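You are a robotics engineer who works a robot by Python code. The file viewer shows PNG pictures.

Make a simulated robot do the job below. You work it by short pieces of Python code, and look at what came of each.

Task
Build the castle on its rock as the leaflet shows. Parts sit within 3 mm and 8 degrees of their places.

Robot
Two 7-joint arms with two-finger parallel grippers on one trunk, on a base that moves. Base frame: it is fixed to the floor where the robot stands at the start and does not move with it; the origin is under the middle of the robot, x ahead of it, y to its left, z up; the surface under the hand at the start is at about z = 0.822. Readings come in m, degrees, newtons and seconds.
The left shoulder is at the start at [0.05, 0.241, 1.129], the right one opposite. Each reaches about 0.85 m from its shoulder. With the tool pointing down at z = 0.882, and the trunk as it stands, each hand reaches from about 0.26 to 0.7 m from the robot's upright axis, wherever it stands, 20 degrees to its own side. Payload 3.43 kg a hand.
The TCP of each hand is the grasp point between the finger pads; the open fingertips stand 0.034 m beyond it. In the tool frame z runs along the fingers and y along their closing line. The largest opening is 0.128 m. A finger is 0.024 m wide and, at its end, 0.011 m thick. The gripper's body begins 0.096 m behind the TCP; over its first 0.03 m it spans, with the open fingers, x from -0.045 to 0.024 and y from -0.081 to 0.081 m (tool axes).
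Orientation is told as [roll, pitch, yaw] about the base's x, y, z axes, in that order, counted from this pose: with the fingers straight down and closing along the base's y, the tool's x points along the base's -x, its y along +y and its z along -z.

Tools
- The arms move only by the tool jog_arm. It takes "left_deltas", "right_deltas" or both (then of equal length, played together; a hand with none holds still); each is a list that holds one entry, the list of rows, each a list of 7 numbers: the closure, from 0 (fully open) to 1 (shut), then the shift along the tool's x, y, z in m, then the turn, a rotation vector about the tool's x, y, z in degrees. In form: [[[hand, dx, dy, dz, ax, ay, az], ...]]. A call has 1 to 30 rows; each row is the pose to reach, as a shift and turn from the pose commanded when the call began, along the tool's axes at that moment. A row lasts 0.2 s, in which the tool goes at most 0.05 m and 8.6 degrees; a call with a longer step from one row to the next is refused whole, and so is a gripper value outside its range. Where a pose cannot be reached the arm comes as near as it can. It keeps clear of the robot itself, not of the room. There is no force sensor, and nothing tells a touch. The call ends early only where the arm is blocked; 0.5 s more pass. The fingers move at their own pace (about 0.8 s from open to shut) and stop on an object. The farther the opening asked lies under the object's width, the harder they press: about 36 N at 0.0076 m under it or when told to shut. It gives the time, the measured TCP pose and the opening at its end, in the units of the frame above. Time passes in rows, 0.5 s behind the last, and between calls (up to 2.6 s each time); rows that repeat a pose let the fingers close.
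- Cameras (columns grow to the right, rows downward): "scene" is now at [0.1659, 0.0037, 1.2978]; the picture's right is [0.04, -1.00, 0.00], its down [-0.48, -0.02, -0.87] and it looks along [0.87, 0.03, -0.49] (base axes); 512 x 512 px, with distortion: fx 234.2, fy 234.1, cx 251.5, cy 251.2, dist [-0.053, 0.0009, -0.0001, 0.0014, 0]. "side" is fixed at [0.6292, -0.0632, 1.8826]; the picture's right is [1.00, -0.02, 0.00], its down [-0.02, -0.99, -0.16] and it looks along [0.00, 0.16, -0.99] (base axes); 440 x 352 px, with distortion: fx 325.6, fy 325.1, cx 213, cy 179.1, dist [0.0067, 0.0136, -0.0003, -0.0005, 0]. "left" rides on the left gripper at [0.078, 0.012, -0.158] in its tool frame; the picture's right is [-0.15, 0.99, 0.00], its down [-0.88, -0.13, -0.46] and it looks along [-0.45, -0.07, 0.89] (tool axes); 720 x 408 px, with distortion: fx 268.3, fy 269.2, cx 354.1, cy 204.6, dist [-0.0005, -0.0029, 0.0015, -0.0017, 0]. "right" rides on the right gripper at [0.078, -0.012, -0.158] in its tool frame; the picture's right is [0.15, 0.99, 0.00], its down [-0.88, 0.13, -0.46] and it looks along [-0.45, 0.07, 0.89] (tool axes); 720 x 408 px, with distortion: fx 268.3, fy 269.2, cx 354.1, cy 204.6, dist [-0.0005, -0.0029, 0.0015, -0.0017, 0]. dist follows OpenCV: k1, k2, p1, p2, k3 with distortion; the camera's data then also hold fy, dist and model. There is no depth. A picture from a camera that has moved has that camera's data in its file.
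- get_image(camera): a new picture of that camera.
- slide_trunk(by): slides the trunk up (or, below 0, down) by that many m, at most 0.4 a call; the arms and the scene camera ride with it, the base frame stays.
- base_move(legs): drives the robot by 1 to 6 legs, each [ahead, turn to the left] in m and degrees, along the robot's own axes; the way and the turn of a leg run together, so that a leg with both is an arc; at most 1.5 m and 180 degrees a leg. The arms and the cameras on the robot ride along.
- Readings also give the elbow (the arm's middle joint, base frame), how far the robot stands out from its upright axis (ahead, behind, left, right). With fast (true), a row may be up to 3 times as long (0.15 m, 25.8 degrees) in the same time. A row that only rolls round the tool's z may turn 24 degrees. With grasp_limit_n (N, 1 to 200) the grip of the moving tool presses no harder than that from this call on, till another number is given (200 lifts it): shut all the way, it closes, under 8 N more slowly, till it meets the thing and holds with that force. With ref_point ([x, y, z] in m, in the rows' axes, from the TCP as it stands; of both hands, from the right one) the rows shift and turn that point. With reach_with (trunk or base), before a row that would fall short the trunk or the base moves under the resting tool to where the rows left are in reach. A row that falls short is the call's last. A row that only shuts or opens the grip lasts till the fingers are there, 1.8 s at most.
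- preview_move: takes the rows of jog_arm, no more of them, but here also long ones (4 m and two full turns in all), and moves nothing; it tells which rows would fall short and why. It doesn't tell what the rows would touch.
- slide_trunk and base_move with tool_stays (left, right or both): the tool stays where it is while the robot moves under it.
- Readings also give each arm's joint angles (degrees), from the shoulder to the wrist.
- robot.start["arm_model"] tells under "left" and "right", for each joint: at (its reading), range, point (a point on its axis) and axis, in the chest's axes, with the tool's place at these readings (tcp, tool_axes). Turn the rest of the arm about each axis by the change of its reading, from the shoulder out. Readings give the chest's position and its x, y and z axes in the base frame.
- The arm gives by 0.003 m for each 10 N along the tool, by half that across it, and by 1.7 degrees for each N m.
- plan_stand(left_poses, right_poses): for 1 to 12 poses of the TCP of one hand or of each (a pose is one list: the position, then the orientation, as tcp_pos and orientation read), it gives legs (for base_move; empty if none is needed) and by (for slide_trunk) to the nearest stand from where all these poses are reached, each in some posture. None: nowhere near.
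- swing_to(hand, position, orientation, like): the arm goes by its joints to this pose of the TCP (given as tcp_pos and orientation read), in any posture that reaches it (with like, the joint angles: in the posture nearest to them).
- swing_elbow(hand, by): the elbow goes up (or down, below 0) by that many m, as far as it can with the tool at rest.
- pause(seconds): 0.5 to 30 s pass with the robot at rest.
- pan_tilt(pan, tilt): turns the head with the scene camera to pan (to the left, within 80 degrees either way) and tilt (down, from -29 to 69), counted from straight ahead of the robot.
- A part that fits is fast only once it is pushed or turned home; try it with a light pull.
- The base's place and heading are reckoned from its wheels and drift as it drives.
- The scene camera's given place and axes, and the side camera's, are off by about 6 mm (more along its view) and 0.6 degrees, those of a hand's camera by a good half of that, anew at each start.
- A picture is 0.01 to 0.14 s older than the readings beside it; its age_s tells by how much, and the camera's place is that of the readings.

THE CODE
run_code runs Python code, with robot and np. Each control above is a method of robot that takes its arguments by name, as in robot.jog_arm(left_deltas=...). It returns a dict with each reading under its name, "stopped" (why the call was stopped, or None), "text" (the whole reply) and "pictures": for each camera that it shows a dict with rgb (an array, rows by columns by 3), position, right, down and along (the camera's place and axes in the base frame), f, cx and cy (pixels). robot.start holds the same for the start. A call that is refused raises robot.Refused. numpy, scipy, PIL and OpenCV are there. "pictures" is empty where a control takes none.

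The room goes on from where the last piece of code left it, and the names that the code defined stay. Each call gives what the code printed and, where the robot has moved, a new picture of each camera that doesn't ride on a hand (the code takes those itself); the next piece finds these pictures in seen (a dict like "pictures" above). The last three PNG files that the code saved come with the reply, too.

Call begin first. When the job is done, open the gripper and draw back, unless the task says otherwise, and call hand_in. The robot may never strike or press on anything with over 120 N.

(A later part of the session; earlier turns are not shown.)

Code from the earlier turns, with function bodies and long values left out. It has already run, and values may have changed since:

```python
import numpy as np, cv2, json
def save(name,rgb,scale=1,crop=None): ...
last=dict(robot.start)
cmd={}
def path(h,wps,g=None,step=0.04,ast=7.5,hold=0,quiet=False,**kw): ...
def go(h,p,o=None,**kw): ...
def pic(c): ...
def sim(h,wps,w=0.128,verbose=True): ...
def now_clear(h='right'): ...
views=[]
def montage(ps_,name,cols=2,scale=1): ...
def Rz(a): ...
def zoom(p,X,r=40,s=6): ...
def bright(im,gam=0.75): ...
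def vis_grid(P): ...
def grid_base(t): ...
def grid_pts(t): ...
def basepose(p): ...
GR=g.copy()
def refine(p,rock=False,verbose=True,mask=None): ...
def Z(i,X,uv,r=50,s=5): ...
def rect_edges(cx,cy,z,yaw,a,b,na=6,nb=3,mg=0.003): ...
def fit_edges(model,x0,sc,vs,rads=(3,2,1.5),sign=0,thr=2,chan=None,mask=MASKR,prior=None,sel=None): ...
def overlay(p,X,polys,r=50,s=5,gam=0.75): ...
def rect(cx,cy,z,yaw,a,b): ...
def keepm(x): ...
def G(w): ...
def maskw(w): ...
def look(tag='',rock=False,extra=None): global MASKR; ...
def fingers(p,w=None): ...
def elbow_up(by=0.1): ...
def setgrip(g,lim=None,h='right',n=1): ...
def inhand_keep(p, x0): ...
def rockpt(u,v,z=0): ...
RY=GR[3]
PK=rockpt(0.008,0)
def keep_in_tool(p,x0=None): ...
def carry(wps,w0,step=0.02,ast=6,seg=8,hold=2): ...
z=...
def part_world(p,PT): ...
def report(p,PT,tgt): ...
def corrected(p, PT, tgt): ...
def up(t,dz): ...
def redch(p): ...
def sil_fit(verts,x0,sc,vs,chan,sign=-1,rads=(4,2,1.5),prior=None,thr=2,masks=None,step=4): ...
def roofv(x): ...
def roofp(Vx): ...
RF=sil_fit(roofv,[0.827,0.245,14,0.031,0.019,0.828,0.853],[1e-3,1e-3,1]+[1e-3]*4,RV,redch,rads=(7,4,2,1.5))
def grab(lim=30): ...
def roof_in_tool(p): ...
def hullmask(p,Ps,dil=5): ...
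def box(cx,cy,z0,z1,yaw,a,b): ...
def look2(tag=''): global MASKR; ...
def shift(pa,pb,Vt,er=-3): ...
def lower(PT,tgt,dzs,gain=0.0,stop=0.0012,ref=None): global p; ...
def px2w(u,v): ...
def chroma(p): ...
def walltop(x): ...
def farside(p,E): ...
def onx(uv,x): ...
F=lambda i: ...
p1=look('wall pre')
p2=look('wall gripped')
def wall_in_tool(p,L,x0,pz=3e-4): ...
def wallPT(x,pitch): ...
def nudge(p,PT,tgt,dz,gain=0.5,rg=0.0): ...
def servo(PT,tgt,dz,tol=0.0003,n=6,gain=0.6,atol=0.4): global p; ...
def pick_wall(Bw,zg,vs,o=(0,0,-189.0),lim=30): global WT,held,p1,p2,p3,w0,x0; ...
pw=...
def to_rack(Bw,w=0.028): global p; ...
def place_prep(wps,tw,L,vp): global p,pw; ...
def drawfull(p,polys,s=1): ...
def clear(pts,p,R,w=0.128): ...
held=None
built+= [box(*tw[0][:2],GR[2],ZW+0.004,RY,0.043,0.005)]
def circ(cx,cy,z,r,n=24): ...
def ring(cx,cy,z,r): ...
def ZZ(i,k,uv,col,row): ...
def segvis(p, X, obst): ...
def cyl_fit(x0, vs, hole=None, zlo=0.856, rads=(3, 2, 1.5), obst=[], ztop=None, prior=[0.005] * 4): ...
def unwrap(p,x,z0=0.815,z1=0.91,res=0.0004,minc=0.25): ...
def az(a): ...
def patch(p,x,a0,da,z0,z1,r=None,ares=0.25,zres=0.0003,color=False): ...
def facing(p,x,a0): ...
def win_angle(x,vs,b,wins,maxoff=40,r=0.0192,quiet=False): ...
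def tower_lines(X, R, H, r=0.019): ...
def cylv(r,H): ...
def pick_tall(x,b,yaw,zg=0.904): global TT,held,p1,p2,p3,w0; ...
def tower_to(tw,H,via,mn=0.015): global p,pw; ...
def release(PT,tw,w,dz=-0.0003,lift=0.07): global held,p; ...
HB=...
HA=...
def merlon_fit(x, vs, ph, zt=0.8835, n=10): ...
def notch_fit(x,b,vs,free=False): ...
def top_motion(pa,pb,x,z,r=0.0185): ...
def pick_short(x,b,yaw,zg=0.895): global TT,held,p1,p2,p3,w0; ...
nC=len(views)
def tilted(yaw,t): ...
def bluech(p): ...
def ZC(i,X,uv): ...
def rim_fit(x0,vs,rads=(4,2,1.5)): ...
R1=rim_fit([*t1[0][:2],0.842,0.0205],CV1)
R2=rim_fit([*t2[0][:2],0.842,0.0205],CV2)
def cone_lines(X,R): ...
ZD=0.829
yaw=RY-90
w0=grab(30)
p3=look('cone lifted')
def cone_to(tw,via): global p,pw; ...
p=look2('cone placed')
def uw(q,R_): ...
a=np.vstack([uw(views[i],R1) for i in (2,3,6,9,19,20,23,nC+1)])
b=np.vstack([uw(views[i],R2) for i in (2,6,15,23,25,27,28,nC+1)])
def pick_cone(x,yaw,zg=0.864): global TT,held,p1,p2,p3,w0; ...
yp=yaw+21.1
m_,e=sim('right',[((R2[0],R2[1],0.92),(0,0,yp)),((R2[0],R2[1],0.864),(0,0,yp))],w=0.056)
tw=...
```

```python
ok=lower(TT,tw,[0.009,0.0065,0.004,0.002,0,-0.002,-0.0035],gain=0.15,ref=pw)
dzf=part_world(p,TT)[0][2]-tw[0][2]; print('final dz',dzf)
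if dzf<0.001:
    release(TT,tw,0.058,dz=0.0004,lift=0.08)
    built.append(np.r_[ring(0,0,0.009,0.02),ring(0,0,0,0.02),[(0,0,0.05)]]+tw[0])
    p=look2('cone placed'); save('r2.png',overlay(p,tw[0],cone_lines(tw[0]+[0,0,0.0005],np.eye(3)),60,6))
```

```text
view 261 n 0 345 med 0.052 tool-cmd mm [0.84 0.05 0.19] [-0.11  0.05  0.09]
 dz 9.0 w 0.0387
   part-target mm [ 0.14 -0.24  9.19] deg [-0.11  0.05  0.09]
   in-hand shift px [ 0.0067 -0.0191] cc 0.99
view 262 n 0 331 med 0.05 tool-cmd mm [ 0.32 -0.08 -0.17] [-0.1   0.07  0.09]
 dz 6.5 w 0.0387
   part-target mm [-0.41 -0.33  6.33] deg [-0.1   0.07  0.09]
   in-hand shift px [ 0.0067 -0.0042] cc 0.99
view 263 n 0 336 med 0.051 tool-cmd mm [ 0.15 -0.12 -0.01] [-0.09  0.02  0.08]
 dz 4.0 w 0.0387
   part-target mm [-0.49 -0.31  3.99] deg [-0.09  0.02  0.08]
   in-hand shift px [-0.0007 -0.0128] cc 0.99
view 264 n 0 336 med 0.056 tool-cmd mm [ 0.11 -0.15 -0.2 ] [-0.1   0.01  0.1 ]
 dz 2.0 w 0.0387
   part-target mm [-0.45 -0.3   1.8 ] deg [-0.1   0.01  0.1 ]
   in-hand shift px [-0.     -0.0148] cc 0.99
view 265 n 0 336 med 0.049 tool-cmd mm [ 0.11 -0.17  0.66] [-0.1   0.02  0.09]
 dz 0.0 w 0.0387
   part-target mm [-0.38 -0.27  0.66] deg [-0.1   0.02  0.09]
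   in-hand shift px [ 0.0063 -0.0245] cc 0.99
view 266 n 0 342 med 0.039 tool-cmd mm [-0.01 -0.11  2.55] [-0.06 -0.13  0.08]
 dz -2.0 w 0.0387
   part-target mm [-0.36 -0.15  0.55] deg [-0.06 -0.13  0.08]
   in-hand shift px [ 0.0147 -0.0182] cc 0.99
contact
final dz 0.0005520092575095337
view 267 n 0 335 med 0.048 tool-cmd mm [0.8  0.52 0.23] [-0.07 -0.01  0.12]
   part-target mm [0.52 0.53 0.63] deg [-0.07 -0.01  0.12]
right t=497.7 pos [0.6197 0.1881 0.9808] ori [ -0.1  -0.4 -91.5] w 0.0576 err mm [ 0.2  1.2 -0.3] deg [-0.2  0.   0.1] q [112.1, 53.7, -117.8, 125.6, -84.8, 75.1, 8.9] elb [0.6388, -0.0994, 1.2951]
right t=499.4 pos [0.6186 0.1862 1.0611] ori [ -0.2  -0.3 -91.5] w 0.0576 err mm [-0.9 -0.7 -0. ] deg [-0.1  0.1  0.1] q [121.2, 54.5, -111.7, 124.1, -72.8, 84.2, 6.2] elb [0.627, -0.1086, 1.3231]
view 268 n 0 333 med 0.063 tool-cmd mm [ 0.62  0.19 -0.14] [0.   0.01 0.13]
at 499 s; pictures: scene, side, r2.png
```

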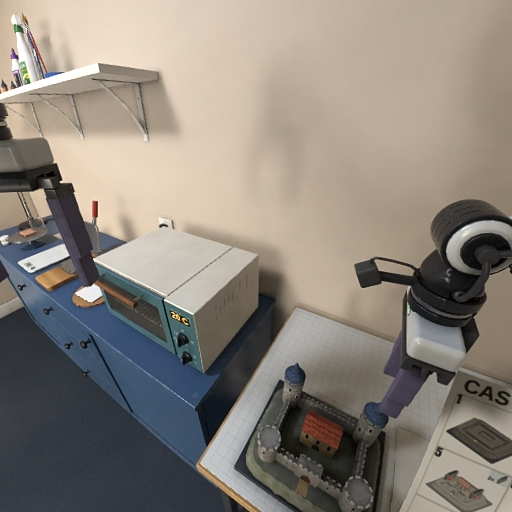

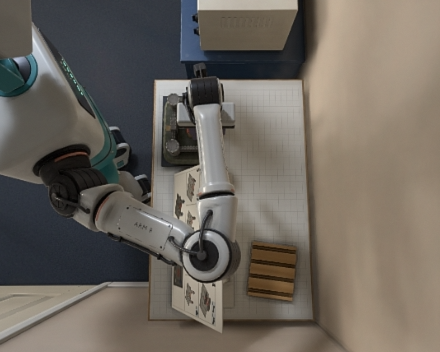

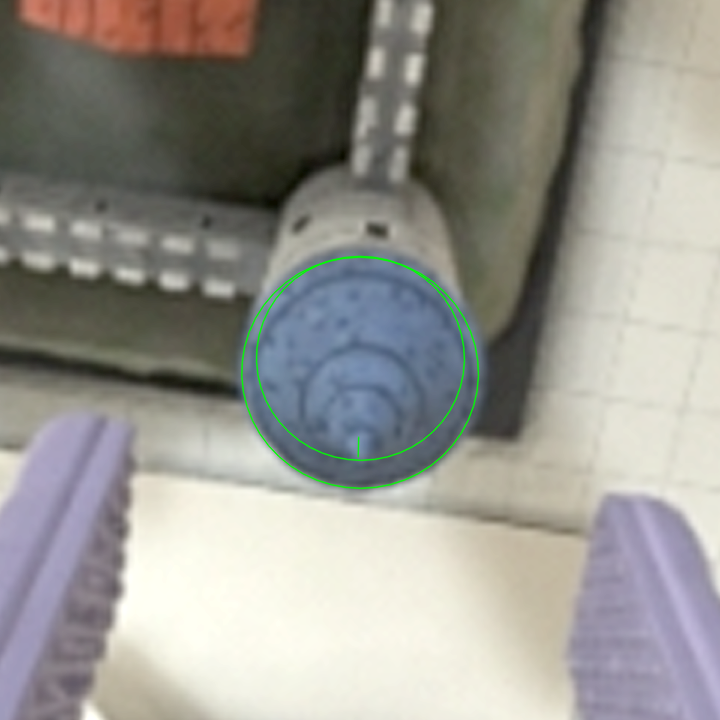

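```python
nF=len(views)
plan=[((0.60,0.24,1.07),(0,0,-91.6),1),((0.58,0.38,1.06),(0,0,-91.6),0),((0.57,0.39,1.02),tilted(-91.6,-15),1),((0.60,0.38,1.07),(0,0,-91.6),0),((0.72,0.30,1.07),(0,0,-150),0),((0.74,0.27,1.0),tilted(-181.6,-18),1),((0.74,0.28,1.07),(0,0,-120),0),((0.60,0.30,1.07),(0,0,-50),0),((0.52,0.30,1.04),(0,0,-1.6),1)]
for p_,o,t_ in plan:
    m_,e=sim('right',[(p_,o)],w=0.128)
    if m_<0.02 or e>0.001: print('skip'); break
    if not go('right',p_,o,hold=2,g=0.0,quiet=True,step=0.03): break
    if t_: look2('final')
now_clear()
montage([bright(zoom(q,rockpt(0,0,0.05),130,3),0.85) for q in views[nF:]],'m.png',cols=2)
```

```text
sim q [ 120.   44. -109.  120.  -70.   82.   13.] err 0.0 elb [ 0.6377 -0.0561  1.3422] {'upper': 0.174, 'fore': 0.17, 'body': 0.088, 'wrist': 0.146, 'cam': 0.173, 'fing': 0.085, 'wall': 0.226, 'back': 0.261}
view 269 n 0 341 med 0.064 tool-cmd mm [ 0.76 -0.44 -0.45] [0.15 0.04 0.19]
sim q [ 113.   17. -106.   98.  -69.   80.   16.] err 0.0 elb [0.6369 0.0885 1.3432] {'upper': 0.179, 'fore': 0.181, 'body': 0.129, 'wrist': 0.176, 'cam': 0.218, 'fing': 0.139, 'wall': 0.284, 'back': 0.275}
sim q [ 108.    3. -110.   83.  -66.   89.   14.] err 0.0 elb [0.6165 0.1624 1.3192] {'upper': 0.171, 'fore': 0.183, 'body': 0.24, 'wrist': 0.274, 'cam': 0.331, 'fing': 0.251, 'wall': 0.436, 'back': 0.296}
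view 270 n 0 240 med 0.055 tool-cmd mm [ 0.38  0.06 -1.19] [-0.39  0.02  0.07]
sim q [ 113.   18. -105.   94.  -69.   82.   13.] err 0.0 elb [0.6386 0.0841 1.3428] {'upper': 0.177, 'fore': 0.189, 'body': 0.23, 'wrist': 0.261, 'cam': 0.319, 'fing': 0.251, 'wall': 0.394, 'back': 0.271}
sim q [ 118.   31. -116.   88.  -66.   81.   49.] err 0.0 elb [0.6441 0.012  1.3468] {'upper': 0.18, 'fore': 0.186, 'body': 0.135, 'wrist': 0.193, 'cam': 0.233, 'fing': 0.143, 'wall': 0.322, 'back': 0.115}
sim q [ 106.   32. -119.   71.  -54.   84.   61.] err 0.0 elb [0.6611 0.0175 1.2925] {'upper': 0.136, 'fore': 0.132, 'body': 0.1, 'wrist': 0.161, 'cam': 0.195, 'fing': 0.117, 'wall': 0.324, 'back': 0.052}
view 271 n 0 295 med 0.058 tool-cmd mm [ 0.9  -0.15 -0.74] [-0.31  0.15 -0.11]
sim q [ 115.   35. -113.   87.  -69.   84.   16.] err 0.0 elb [ 0.6493 -0.0056  1.3312] {'upper': 0.142, 'fore': 0.14, 'body': 0.107, 'wrist': 0.166, 'cam': 0.205, 'fing': 0.125, 'wall': 0.304, 'back': 0.055}
sim q [ 115.   33. -104.  110.  -71.   83.  -27.] err 0.0 elb [0.6484 0.0047 1.3365] {'upper': 0.171, 'fore': 0.177, 'body': 0.148, 'wrist': 0.19, 'cam': 0.237, 'fing': 0.14, 'wall': 0.301, 'back': 0.15}
sim q [ 110.   28. -101.  122.  -75.   80.  -58.] err 0.0 elb [0.653  0.0342 1.3222] {'upper': 0.162, 'fore': 0.167, 'body': 0.141, 'wrist': 0.193, 'cam': 0.239, 'fing': 0.121, 'wall': 0.318, 'back': 0.281}
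view 272 n 0 79 med 0.096 tool-cmd mm [-0.33  0.35  0.42] [-0.1   0.05  0.04]
{'upper': 0.159, 'fore': 0.165, 'body': 0.145, 'wrist': 0.202, 'cam': 0.241, 'fing': 0.122, 'wall': 0.345, 'back': 0.375}
at 515 s; pictures: scene, side, m.png
```

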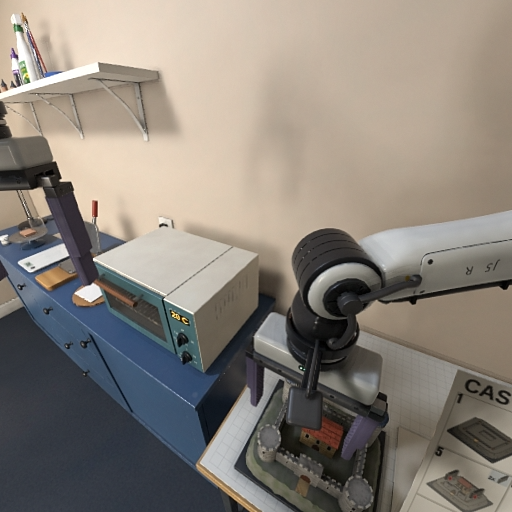

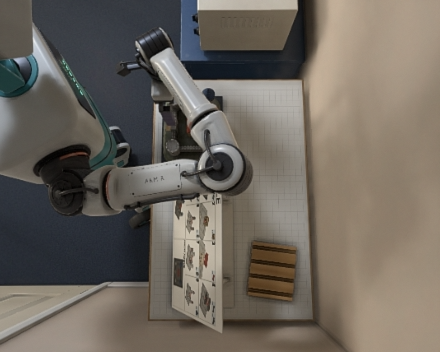

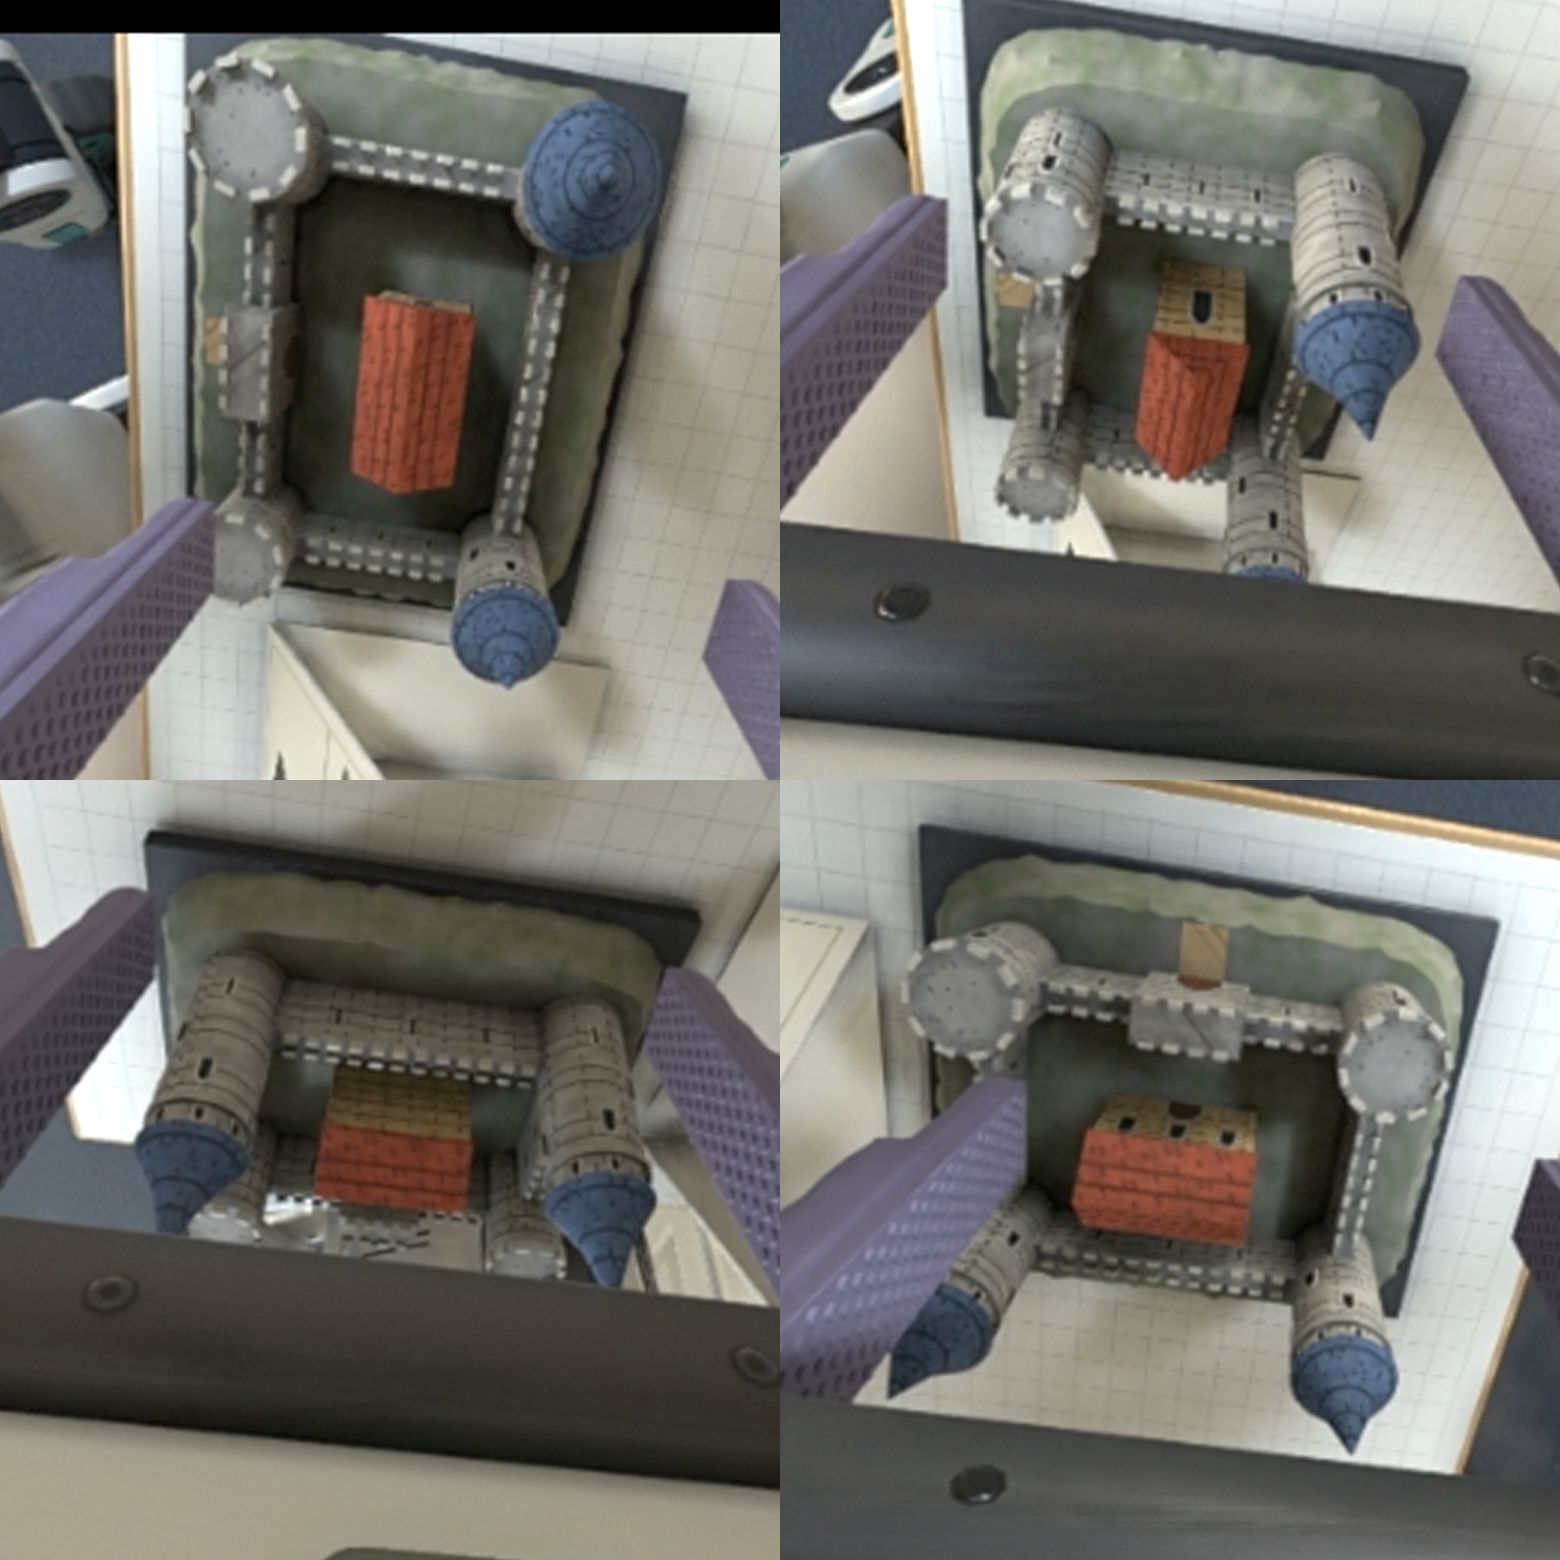

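```python
FV=views[nF:]
for n_,H_,uv in (('left',HA,(0.055,0.075)),('right',HB,(0.055,-0.075))):
    r_=rim_fit([H_[0],H_[1],0.955,0.0199],FV,rads=(2,1.5)); print(n_,'spire off mm',(r_[:2]-rockpt(*uv)[:2])*1e3,'rim above tower top mm',(r_[2]-0.9454)*1e3,'(9.4 when seated)')
r_=sil_fit(lambda x:roofv([x[0],x[1],x[2],RF[3],RF[4],x[3],x[3]+RF[6]-RF[5]]),[PK[0],PK[1],RY,0.9117],[1e-3,1e-3,1,1e-3],[FV[0],FV[1],FV[3]],redch,rads=(2,1.5)); print('roof off',(r_[:2]-PK[:2])*1e3,r_[2]-RY)
# slits of the spires
ims=[unwrap(q,[H_[0],H_[1],0,0.0178],z0=0.925,z1=0.957,res=0.0003,minc=0.4) for q in FV[1:] for H_ in (HA,HB)]
montage(ims,'m.png',cols=2,scale=2)
# floor depth of pocket and slots in the first pictures
ims=[]
for i,uv in ((12,(0.008,0)),(13,(0.008,0)),(9,(0,-0.075)),(13,(0.055,0))):
    pl=[rect(*rockpt(0.008,0)[:2],GR[2]-0.008,RY,0.0184,0.0315),rect(*rockpt(0.055,0)[:2],GR[2]-0.008,RY,0.0055,0.0635),rect(*rockpt(0,-0.075)[:2],GR[2]-0.008,RY,0.0435,0.0055)]
    ims.append(overlay(views[i],rockpt(*uv),pl,45,7,0.6))
montage(ims,'r.png')
```

```text
fit [0.6242 0.337  0.9558 0.0203] n [30, 17, 19, 17] med 0.212
left spire off mm [0.4377 0.1827] rim above tower top mm 10.43460303166599 (9.4 when seated)
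fit [0.6199 0.188  0.955  0.0195] n [17, 0, 19, 10] med 0.164
right spire off mm [0.2937 1.1219] rim above tower top mm 9.594989956776434 (9.4 when seated)
sil [ 0.5735  0.2635 -2.1507  0.913 ] n [25, 23, 25] med 0.215
roof off [-1.2103  0.3369] -0.5320147446458332
at 515 s; pictures: m.png, r.png
```

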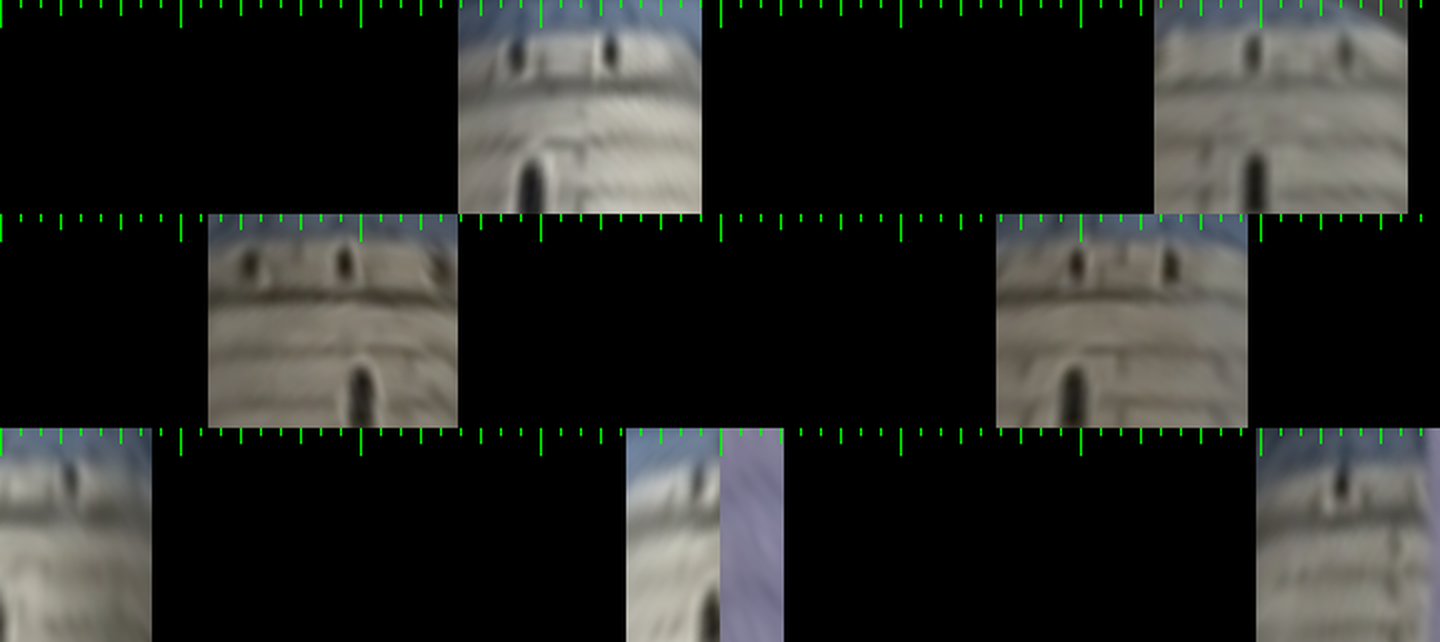

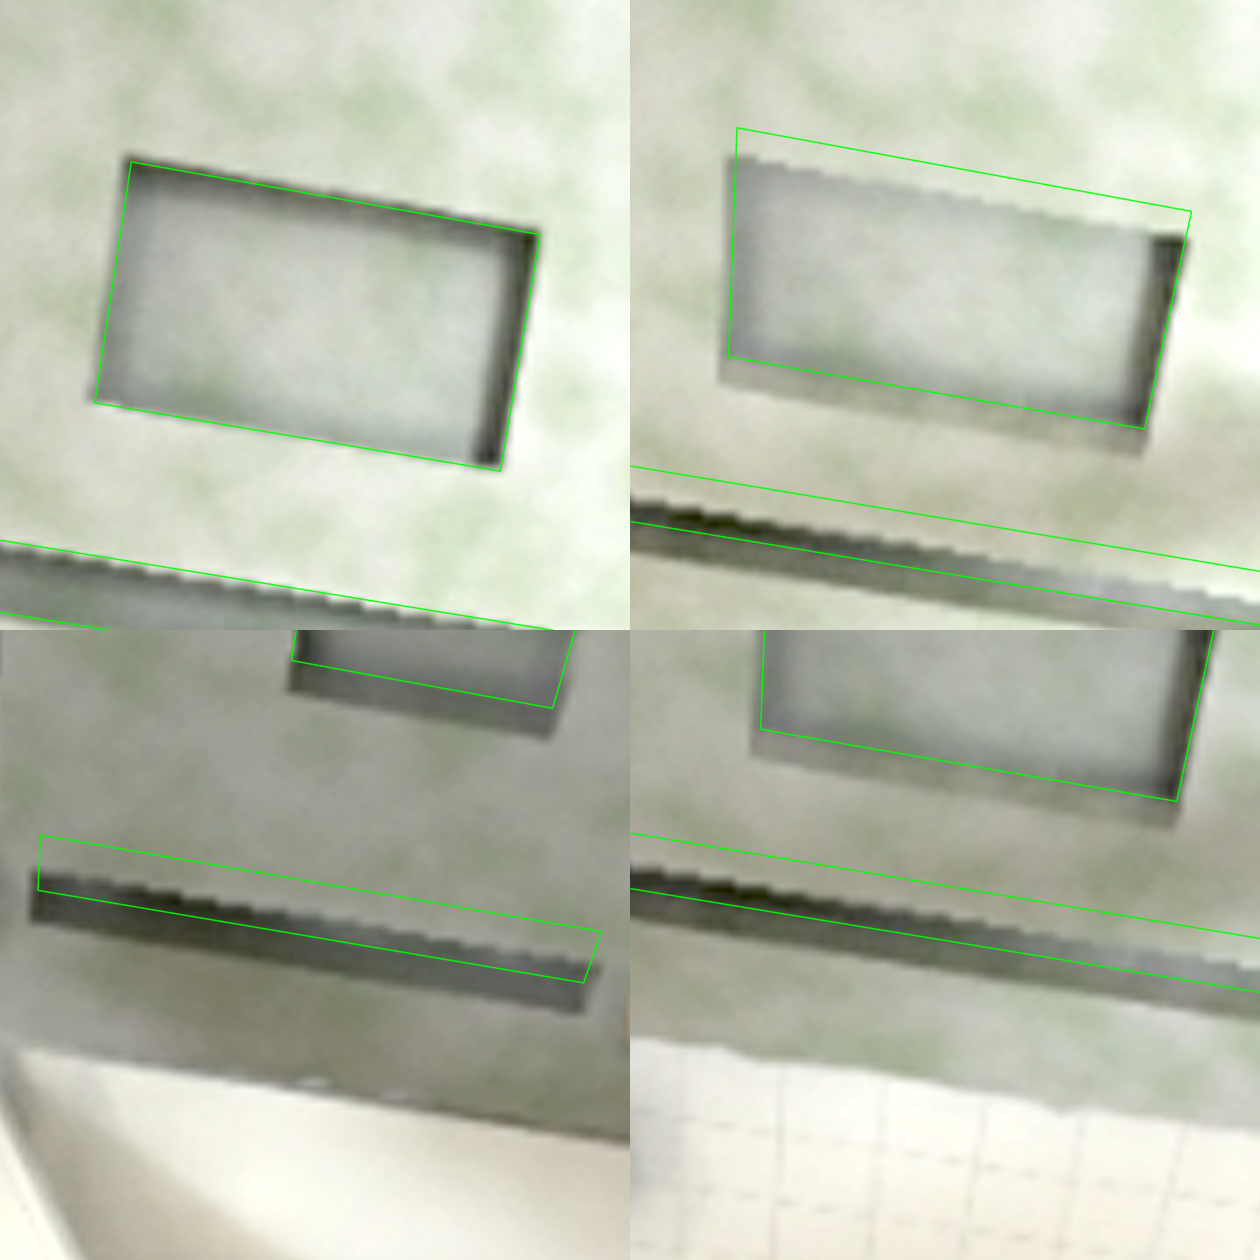

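```python
print(cmd['right'], HA, HB, RY)
from PIL import Image
p=robot.get_image(camera='right')
im=p['pictures']['right']['rgb']
Image.fromarray(im).resize((1440,816),Image.LANCZOS).save('cur_right.png')
print(p['text'][:1500])
```

```text
(array([0.52, 0.3 , 1.04]), array([[-0.9996,  0.0279, -0.    ],
       [ 0.0279,  0.9996,  0.    ],
       [-0.    , -0.    , -1.    ]])) [0.624  0.3369 0.9454 0.0102] [0.6199 0.187  0.9454 0.0102] -1.6186874980779398
taken
at 515 s; pictures: cur_right.png
```

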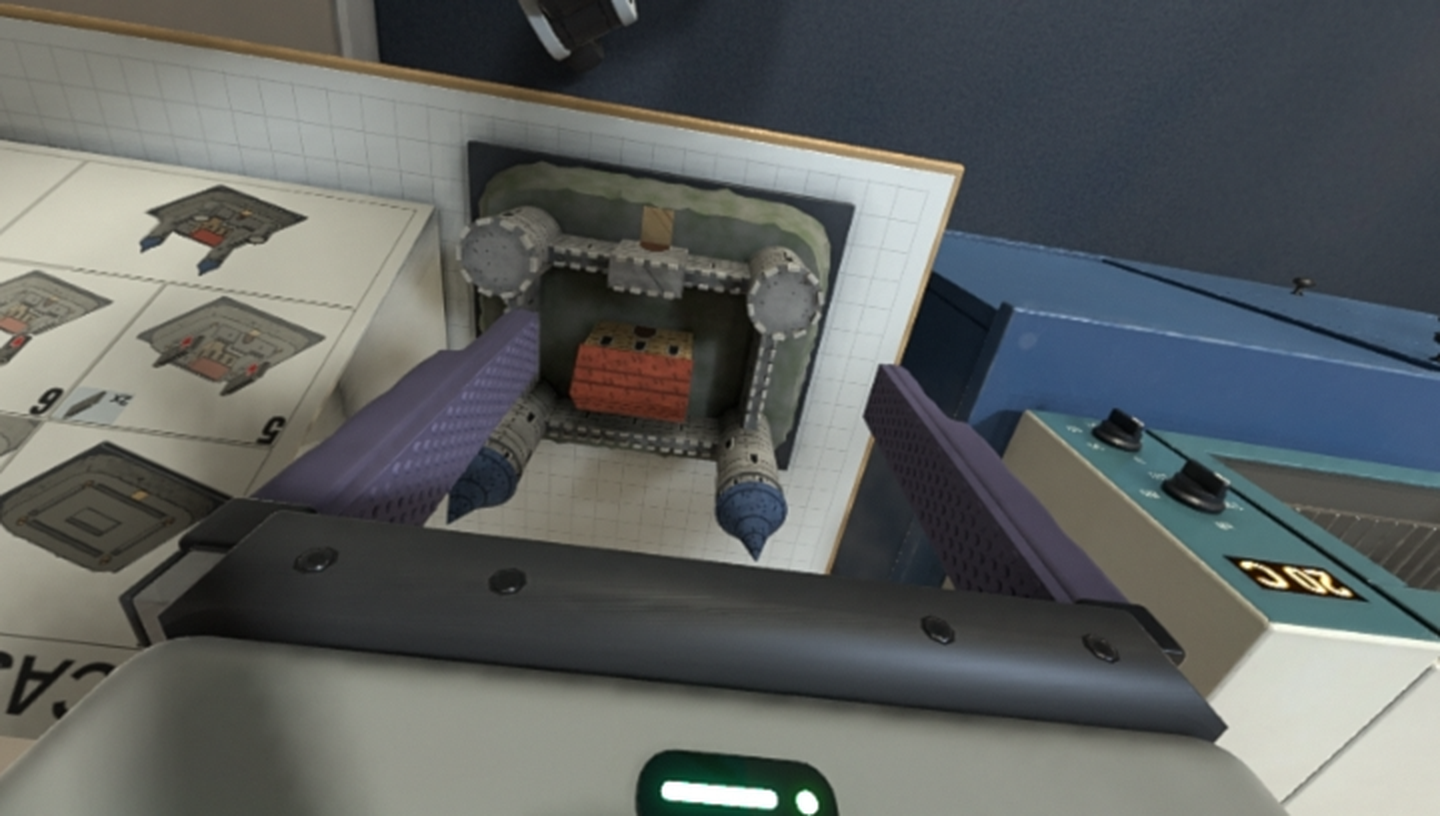

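```python
print(last['right_joint angles'])
print(sim('right',[((0.52,0.30,1.07),(0,0,-1.6)),((0.624,0.3369,1.07),(0,0,-91.6)),((0.624,0.3369,0.9808),(0,0,-91.6)),((0.624,0.3369,0.9828),(0,0,-84.6)),((0.624,0.3369,1.07),(0,0,-84.6))],w=0.06))
```

```text
[110.0, 28.0, -99.9, 121.9, -74.9, 80.8, -58.1]
sim q [ 116.   26. -108.  100.  -68.   81.    2.] err 0.0 elb [0.6433 0.0395 1.3464] {'upper': 0.15, 'fore': 0.135, 'body': 0.165, 'wrist': 0.184, 'cam': 0.253, 'fing': 0.157, 'wall': 0.338, 'back': 0.259}
(np.float64(0.13507543007393175), np.float64(1.541722783747327e-09))
at 515 s; pictures: none, as the robot has not moved
```

```python
path('right',[((0.52,0.30,1.07),(0,0,-1.6)),((0.624,0.3369,1.07),(0,0,-91.6))],g=G(0.056),hold=2)
go('right',(0.624,0.3369,1.03),(0,0,-91.6),step=0.015,hold=3)
p=pic('right'); save('a.png',p['rgb'],2)
```

```text
right t=518.4 pos [0.6243 0.3381 1.0702] ori [  0.1   0.2 -91.8] w 0.0558 err mm [0.3 1.2 0.2] deg [ 0.2 -0.1 -0.2] q [116.5, 25.9, -108.9, 99.6, -67.6, 80.1, 8.8] elb [0.6417, 0.0383, 1.3497]
right t=519.7 pos [0.6244 0.3375 1.0305] ori [  0.1   0.1 -91.7] w 0.0558 err mm [0.4 0.6 0.5] deg [ 0.1 -0.1 -0.1] q [112.7, 25.7, -111.1, 101.1, -71.7, 76.0, 10.4] elb [0.6494, 0.0468, 1.3313]
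at 520 s; pictures: scene, side, a.png
```

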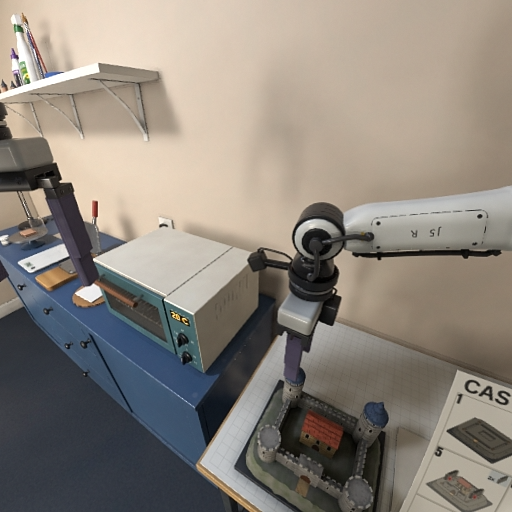

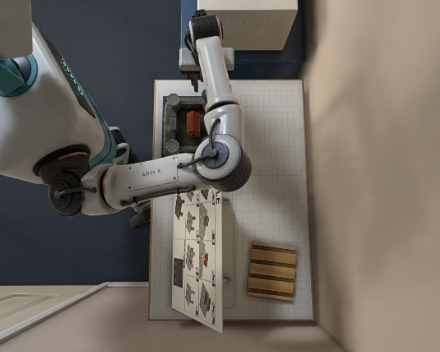

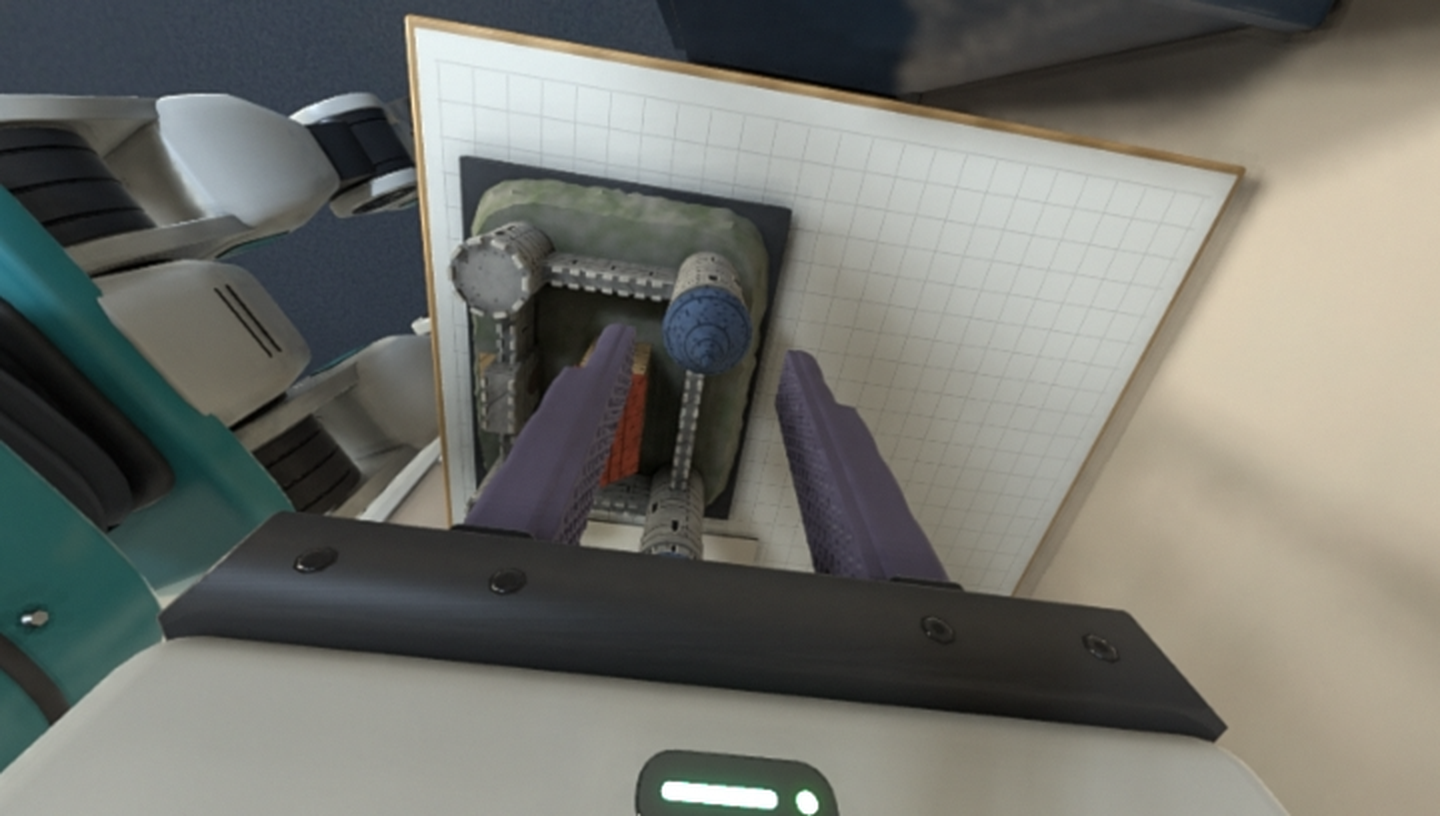

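```python
go('right',(0.624,0.3369,0.995),(0,0,-91.6),step=0.008,hold=1)
go('right',(0.624,0.3369,0.9808),(0,0,-91.6),step=0.004,hold=3)
p0=pic('right'); 
z=zoom(p0,np.array([[0.624,0.3369,0.945]]),r=70,s=6); Image.fromarray(z).save('a.png')
```

```text
right t=521.1 pos [0.6243 0.337  0.9941] ori [  0.1   0.1 -91.7] w 0.0558 err mm [ 0.3  0.1 -0.9] deg [ 0.1 -0.1 -0.1] q [109.9, 24.9, -114.2, 101.7, -74.9, 71.8, 11.6] elb [0.6538, 0.0511, 1.3189]
right t=522.6 pos [0.6237 0.338  0.9821] ori [  0.1   0.1 -91.7] w 0.0558 err mm [-0.3  1.1  1.3] deg [ 0.1 -0.1 -0.1] q [108.5, 24.7, -114.9, 101.6, -76.2, 70.6, 11.9] elb [0.6558, 0.0506, 1.3124]
Traceback (most recent call last):
  File "code95", line 4, in <module>
    z=zoom(p0,np.array([[0.624,0.3369,0.945]]),r=70,s=6); Image.fromarray(z).save('a.png')
  File "code21", line 17, in zoom
    q=fix(p); u,v=proj(q,X)[0]; M=np.array([[s,0,-(u-r)*s],[0,s,-(v-r)*s]],float)
  File "code17", line 8, in fix
    if 'C' not in p: p['C'],p['R']=campose(*basepose(p),MR)
                                            ~~~~~~~~^^^
  File "code22", line 22, in basepose
    return (p['tcp'][0]+2*p['cmd'][0]+p1)/4,Rot.from_matrix([p['tcp'][1],p['cmd'][1],R1]).mean().as_matrix()
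            ~^^^^^^^
KeyError: 'tcp'
at 523 s; pictures: scene, side
```

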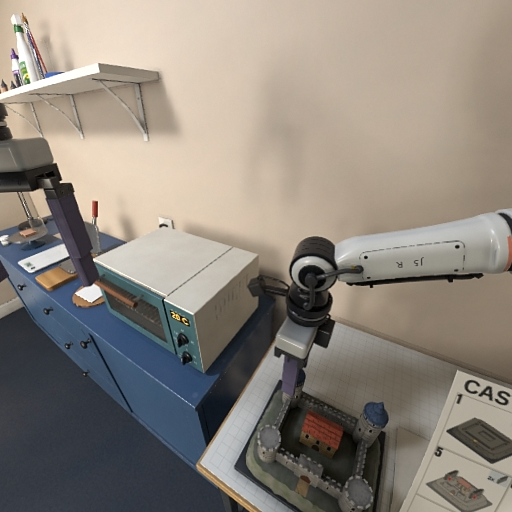

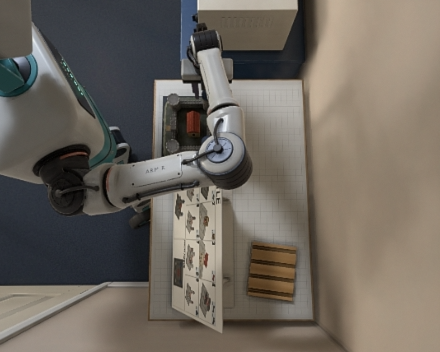

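```python
p0=pic('right'); save('a.png',p0['rgb'],6,crop=(270,110,440,260))
```

```text
at 523 s; pictures: a.png
```

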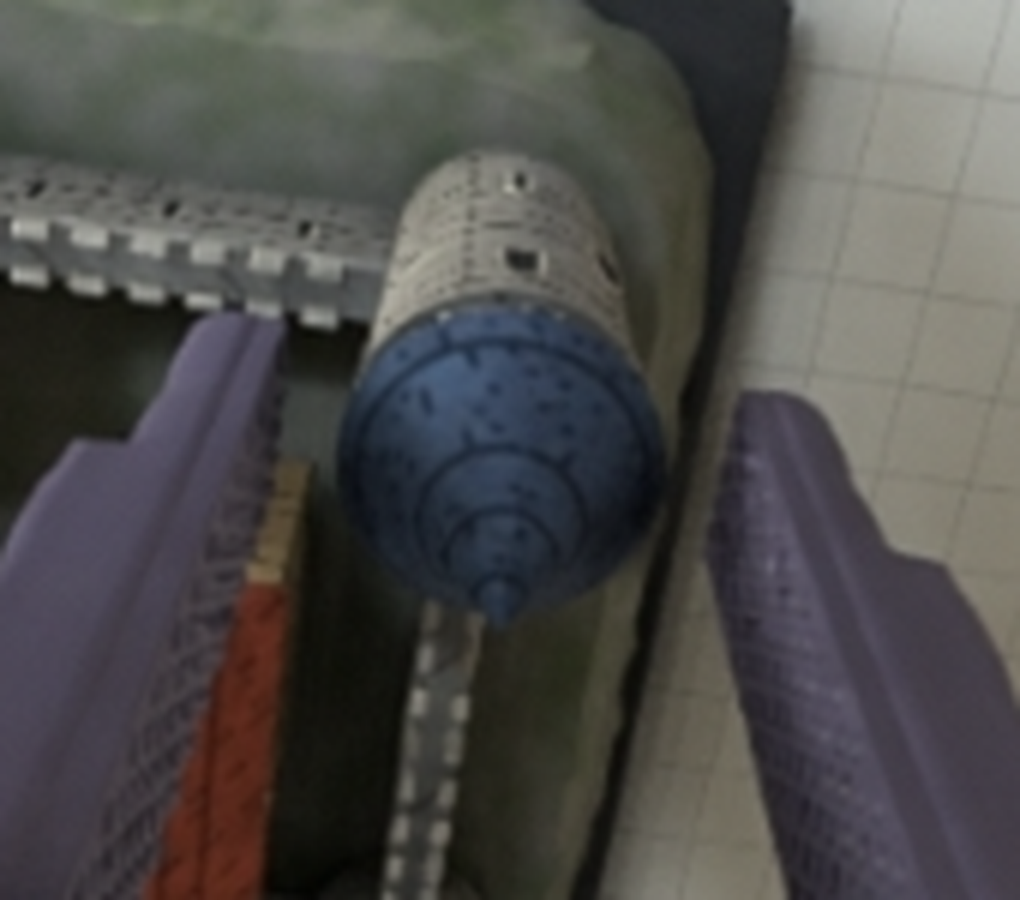

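```python
w=grab(30); print(w)
p1=pic('right')
go('right',(0.624,0.3369,0.9825),(0,0,-91.6),step=0.001,hold=3)
p2=pic('right')
Image.fromarray(np.hstack([p1['rgb'][110:260,270:440],p2['rgb'][110:260,270:440]])).resize((1700,750),Image.LANCZOS).save('a.png')
```

```text
right t=524.8 pos [0.6237 0.338  0.9821] ori [  0.1   0.1 -91.7] w 0.0384 err mm [-0.3  1.1  1.3] deg [ 0.1 -0.1 -0.1] q [108.5, 24.7, -114.9, 101.6, -76.2, 70.6, 11.9] elb [0.6558, 0.0506, 1.3124]
0.0384
right t=525.9 pos [0.6245 0.337  0.9824] ori [  0.1   0.1 -91.7] w 0.0384 err mm [ 0.5  0.1 -0.1] deg [ 0.1 -0.1 -0.1] q [108.6, 24.7, -114.8, 101.6, -76.1, 70.7, 11.8] elb [0.6558, 0.0506, 1.3124]
at 526 s; pictures: scene, side, a.png
```

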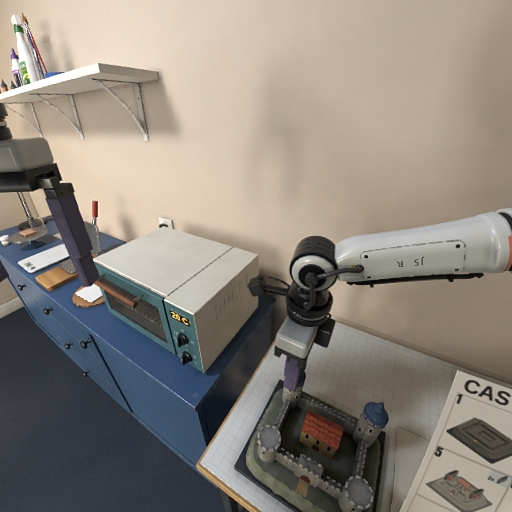

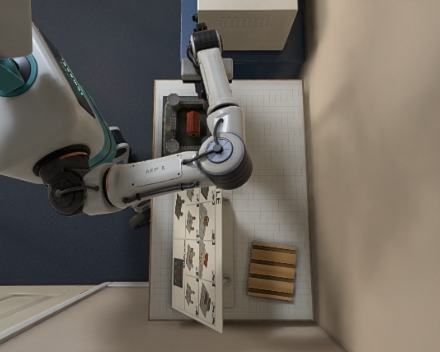

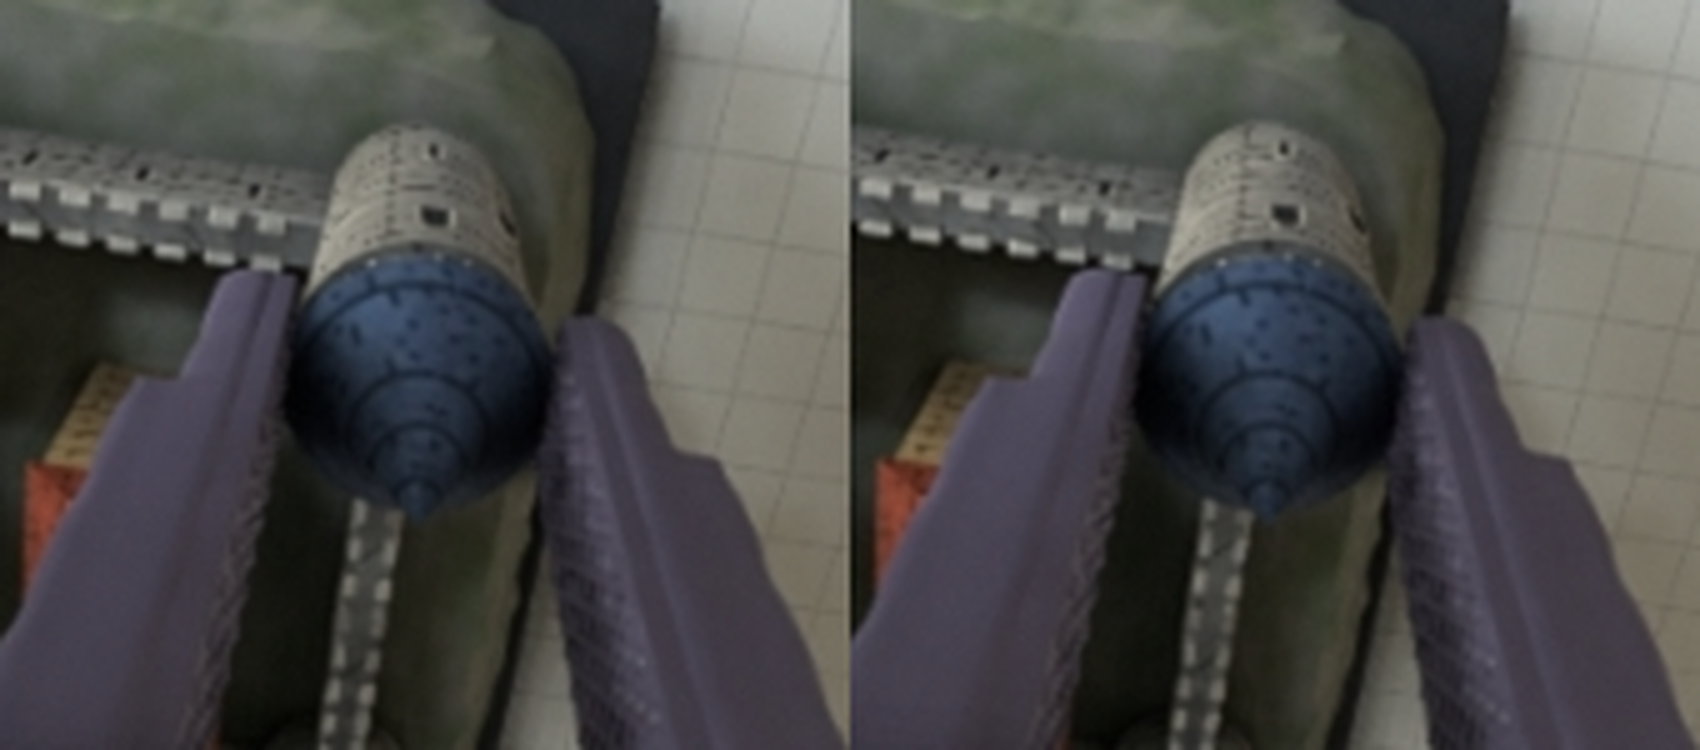

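```python
go('right',(0.624,0.3369,0.9825),(0,0,-84.6),ast=1.5,hold=3)
p3=pic('right')
go('right',(0.624,0.3369,0.9795),(0,0,-84.6),step=0.001,hold=3)
p4=pic('right')
Image.fromarray(np.hstack([p3['rgb'][110:260,270:440],p4['rgb'][110:260,270:440]])).resize((1700,750),Image.LANCZOS).save('a.png')
```

```text
right t=527.6 pos [0.6238 0.3376 0.983 ] ori [  0.    0.1 -84.9] w 0.0384 err mm [-0.2  0.7  0.5] deg [ 0.1  0.  -0.3] q [108.2, 25.0, -114.1, 101.6, -76.5, 71.2, 5.1] elb [0.6551, 0.0507, 1.3129]
right t=528.9 pos [0.624  0.3381 0.9813] ori [  0.    0.1 -84.9] w 0.0384 err mm [0.  1.2 1.8] deg [ 0.1  0.  -0.3] q [107.9, 24.9, -114.2, 101.5, -76.7, 71.1, 5.1] elb [0.6572, 0.0532, 1.3091]
at 529 s; pictures: scene, side, a.png
```

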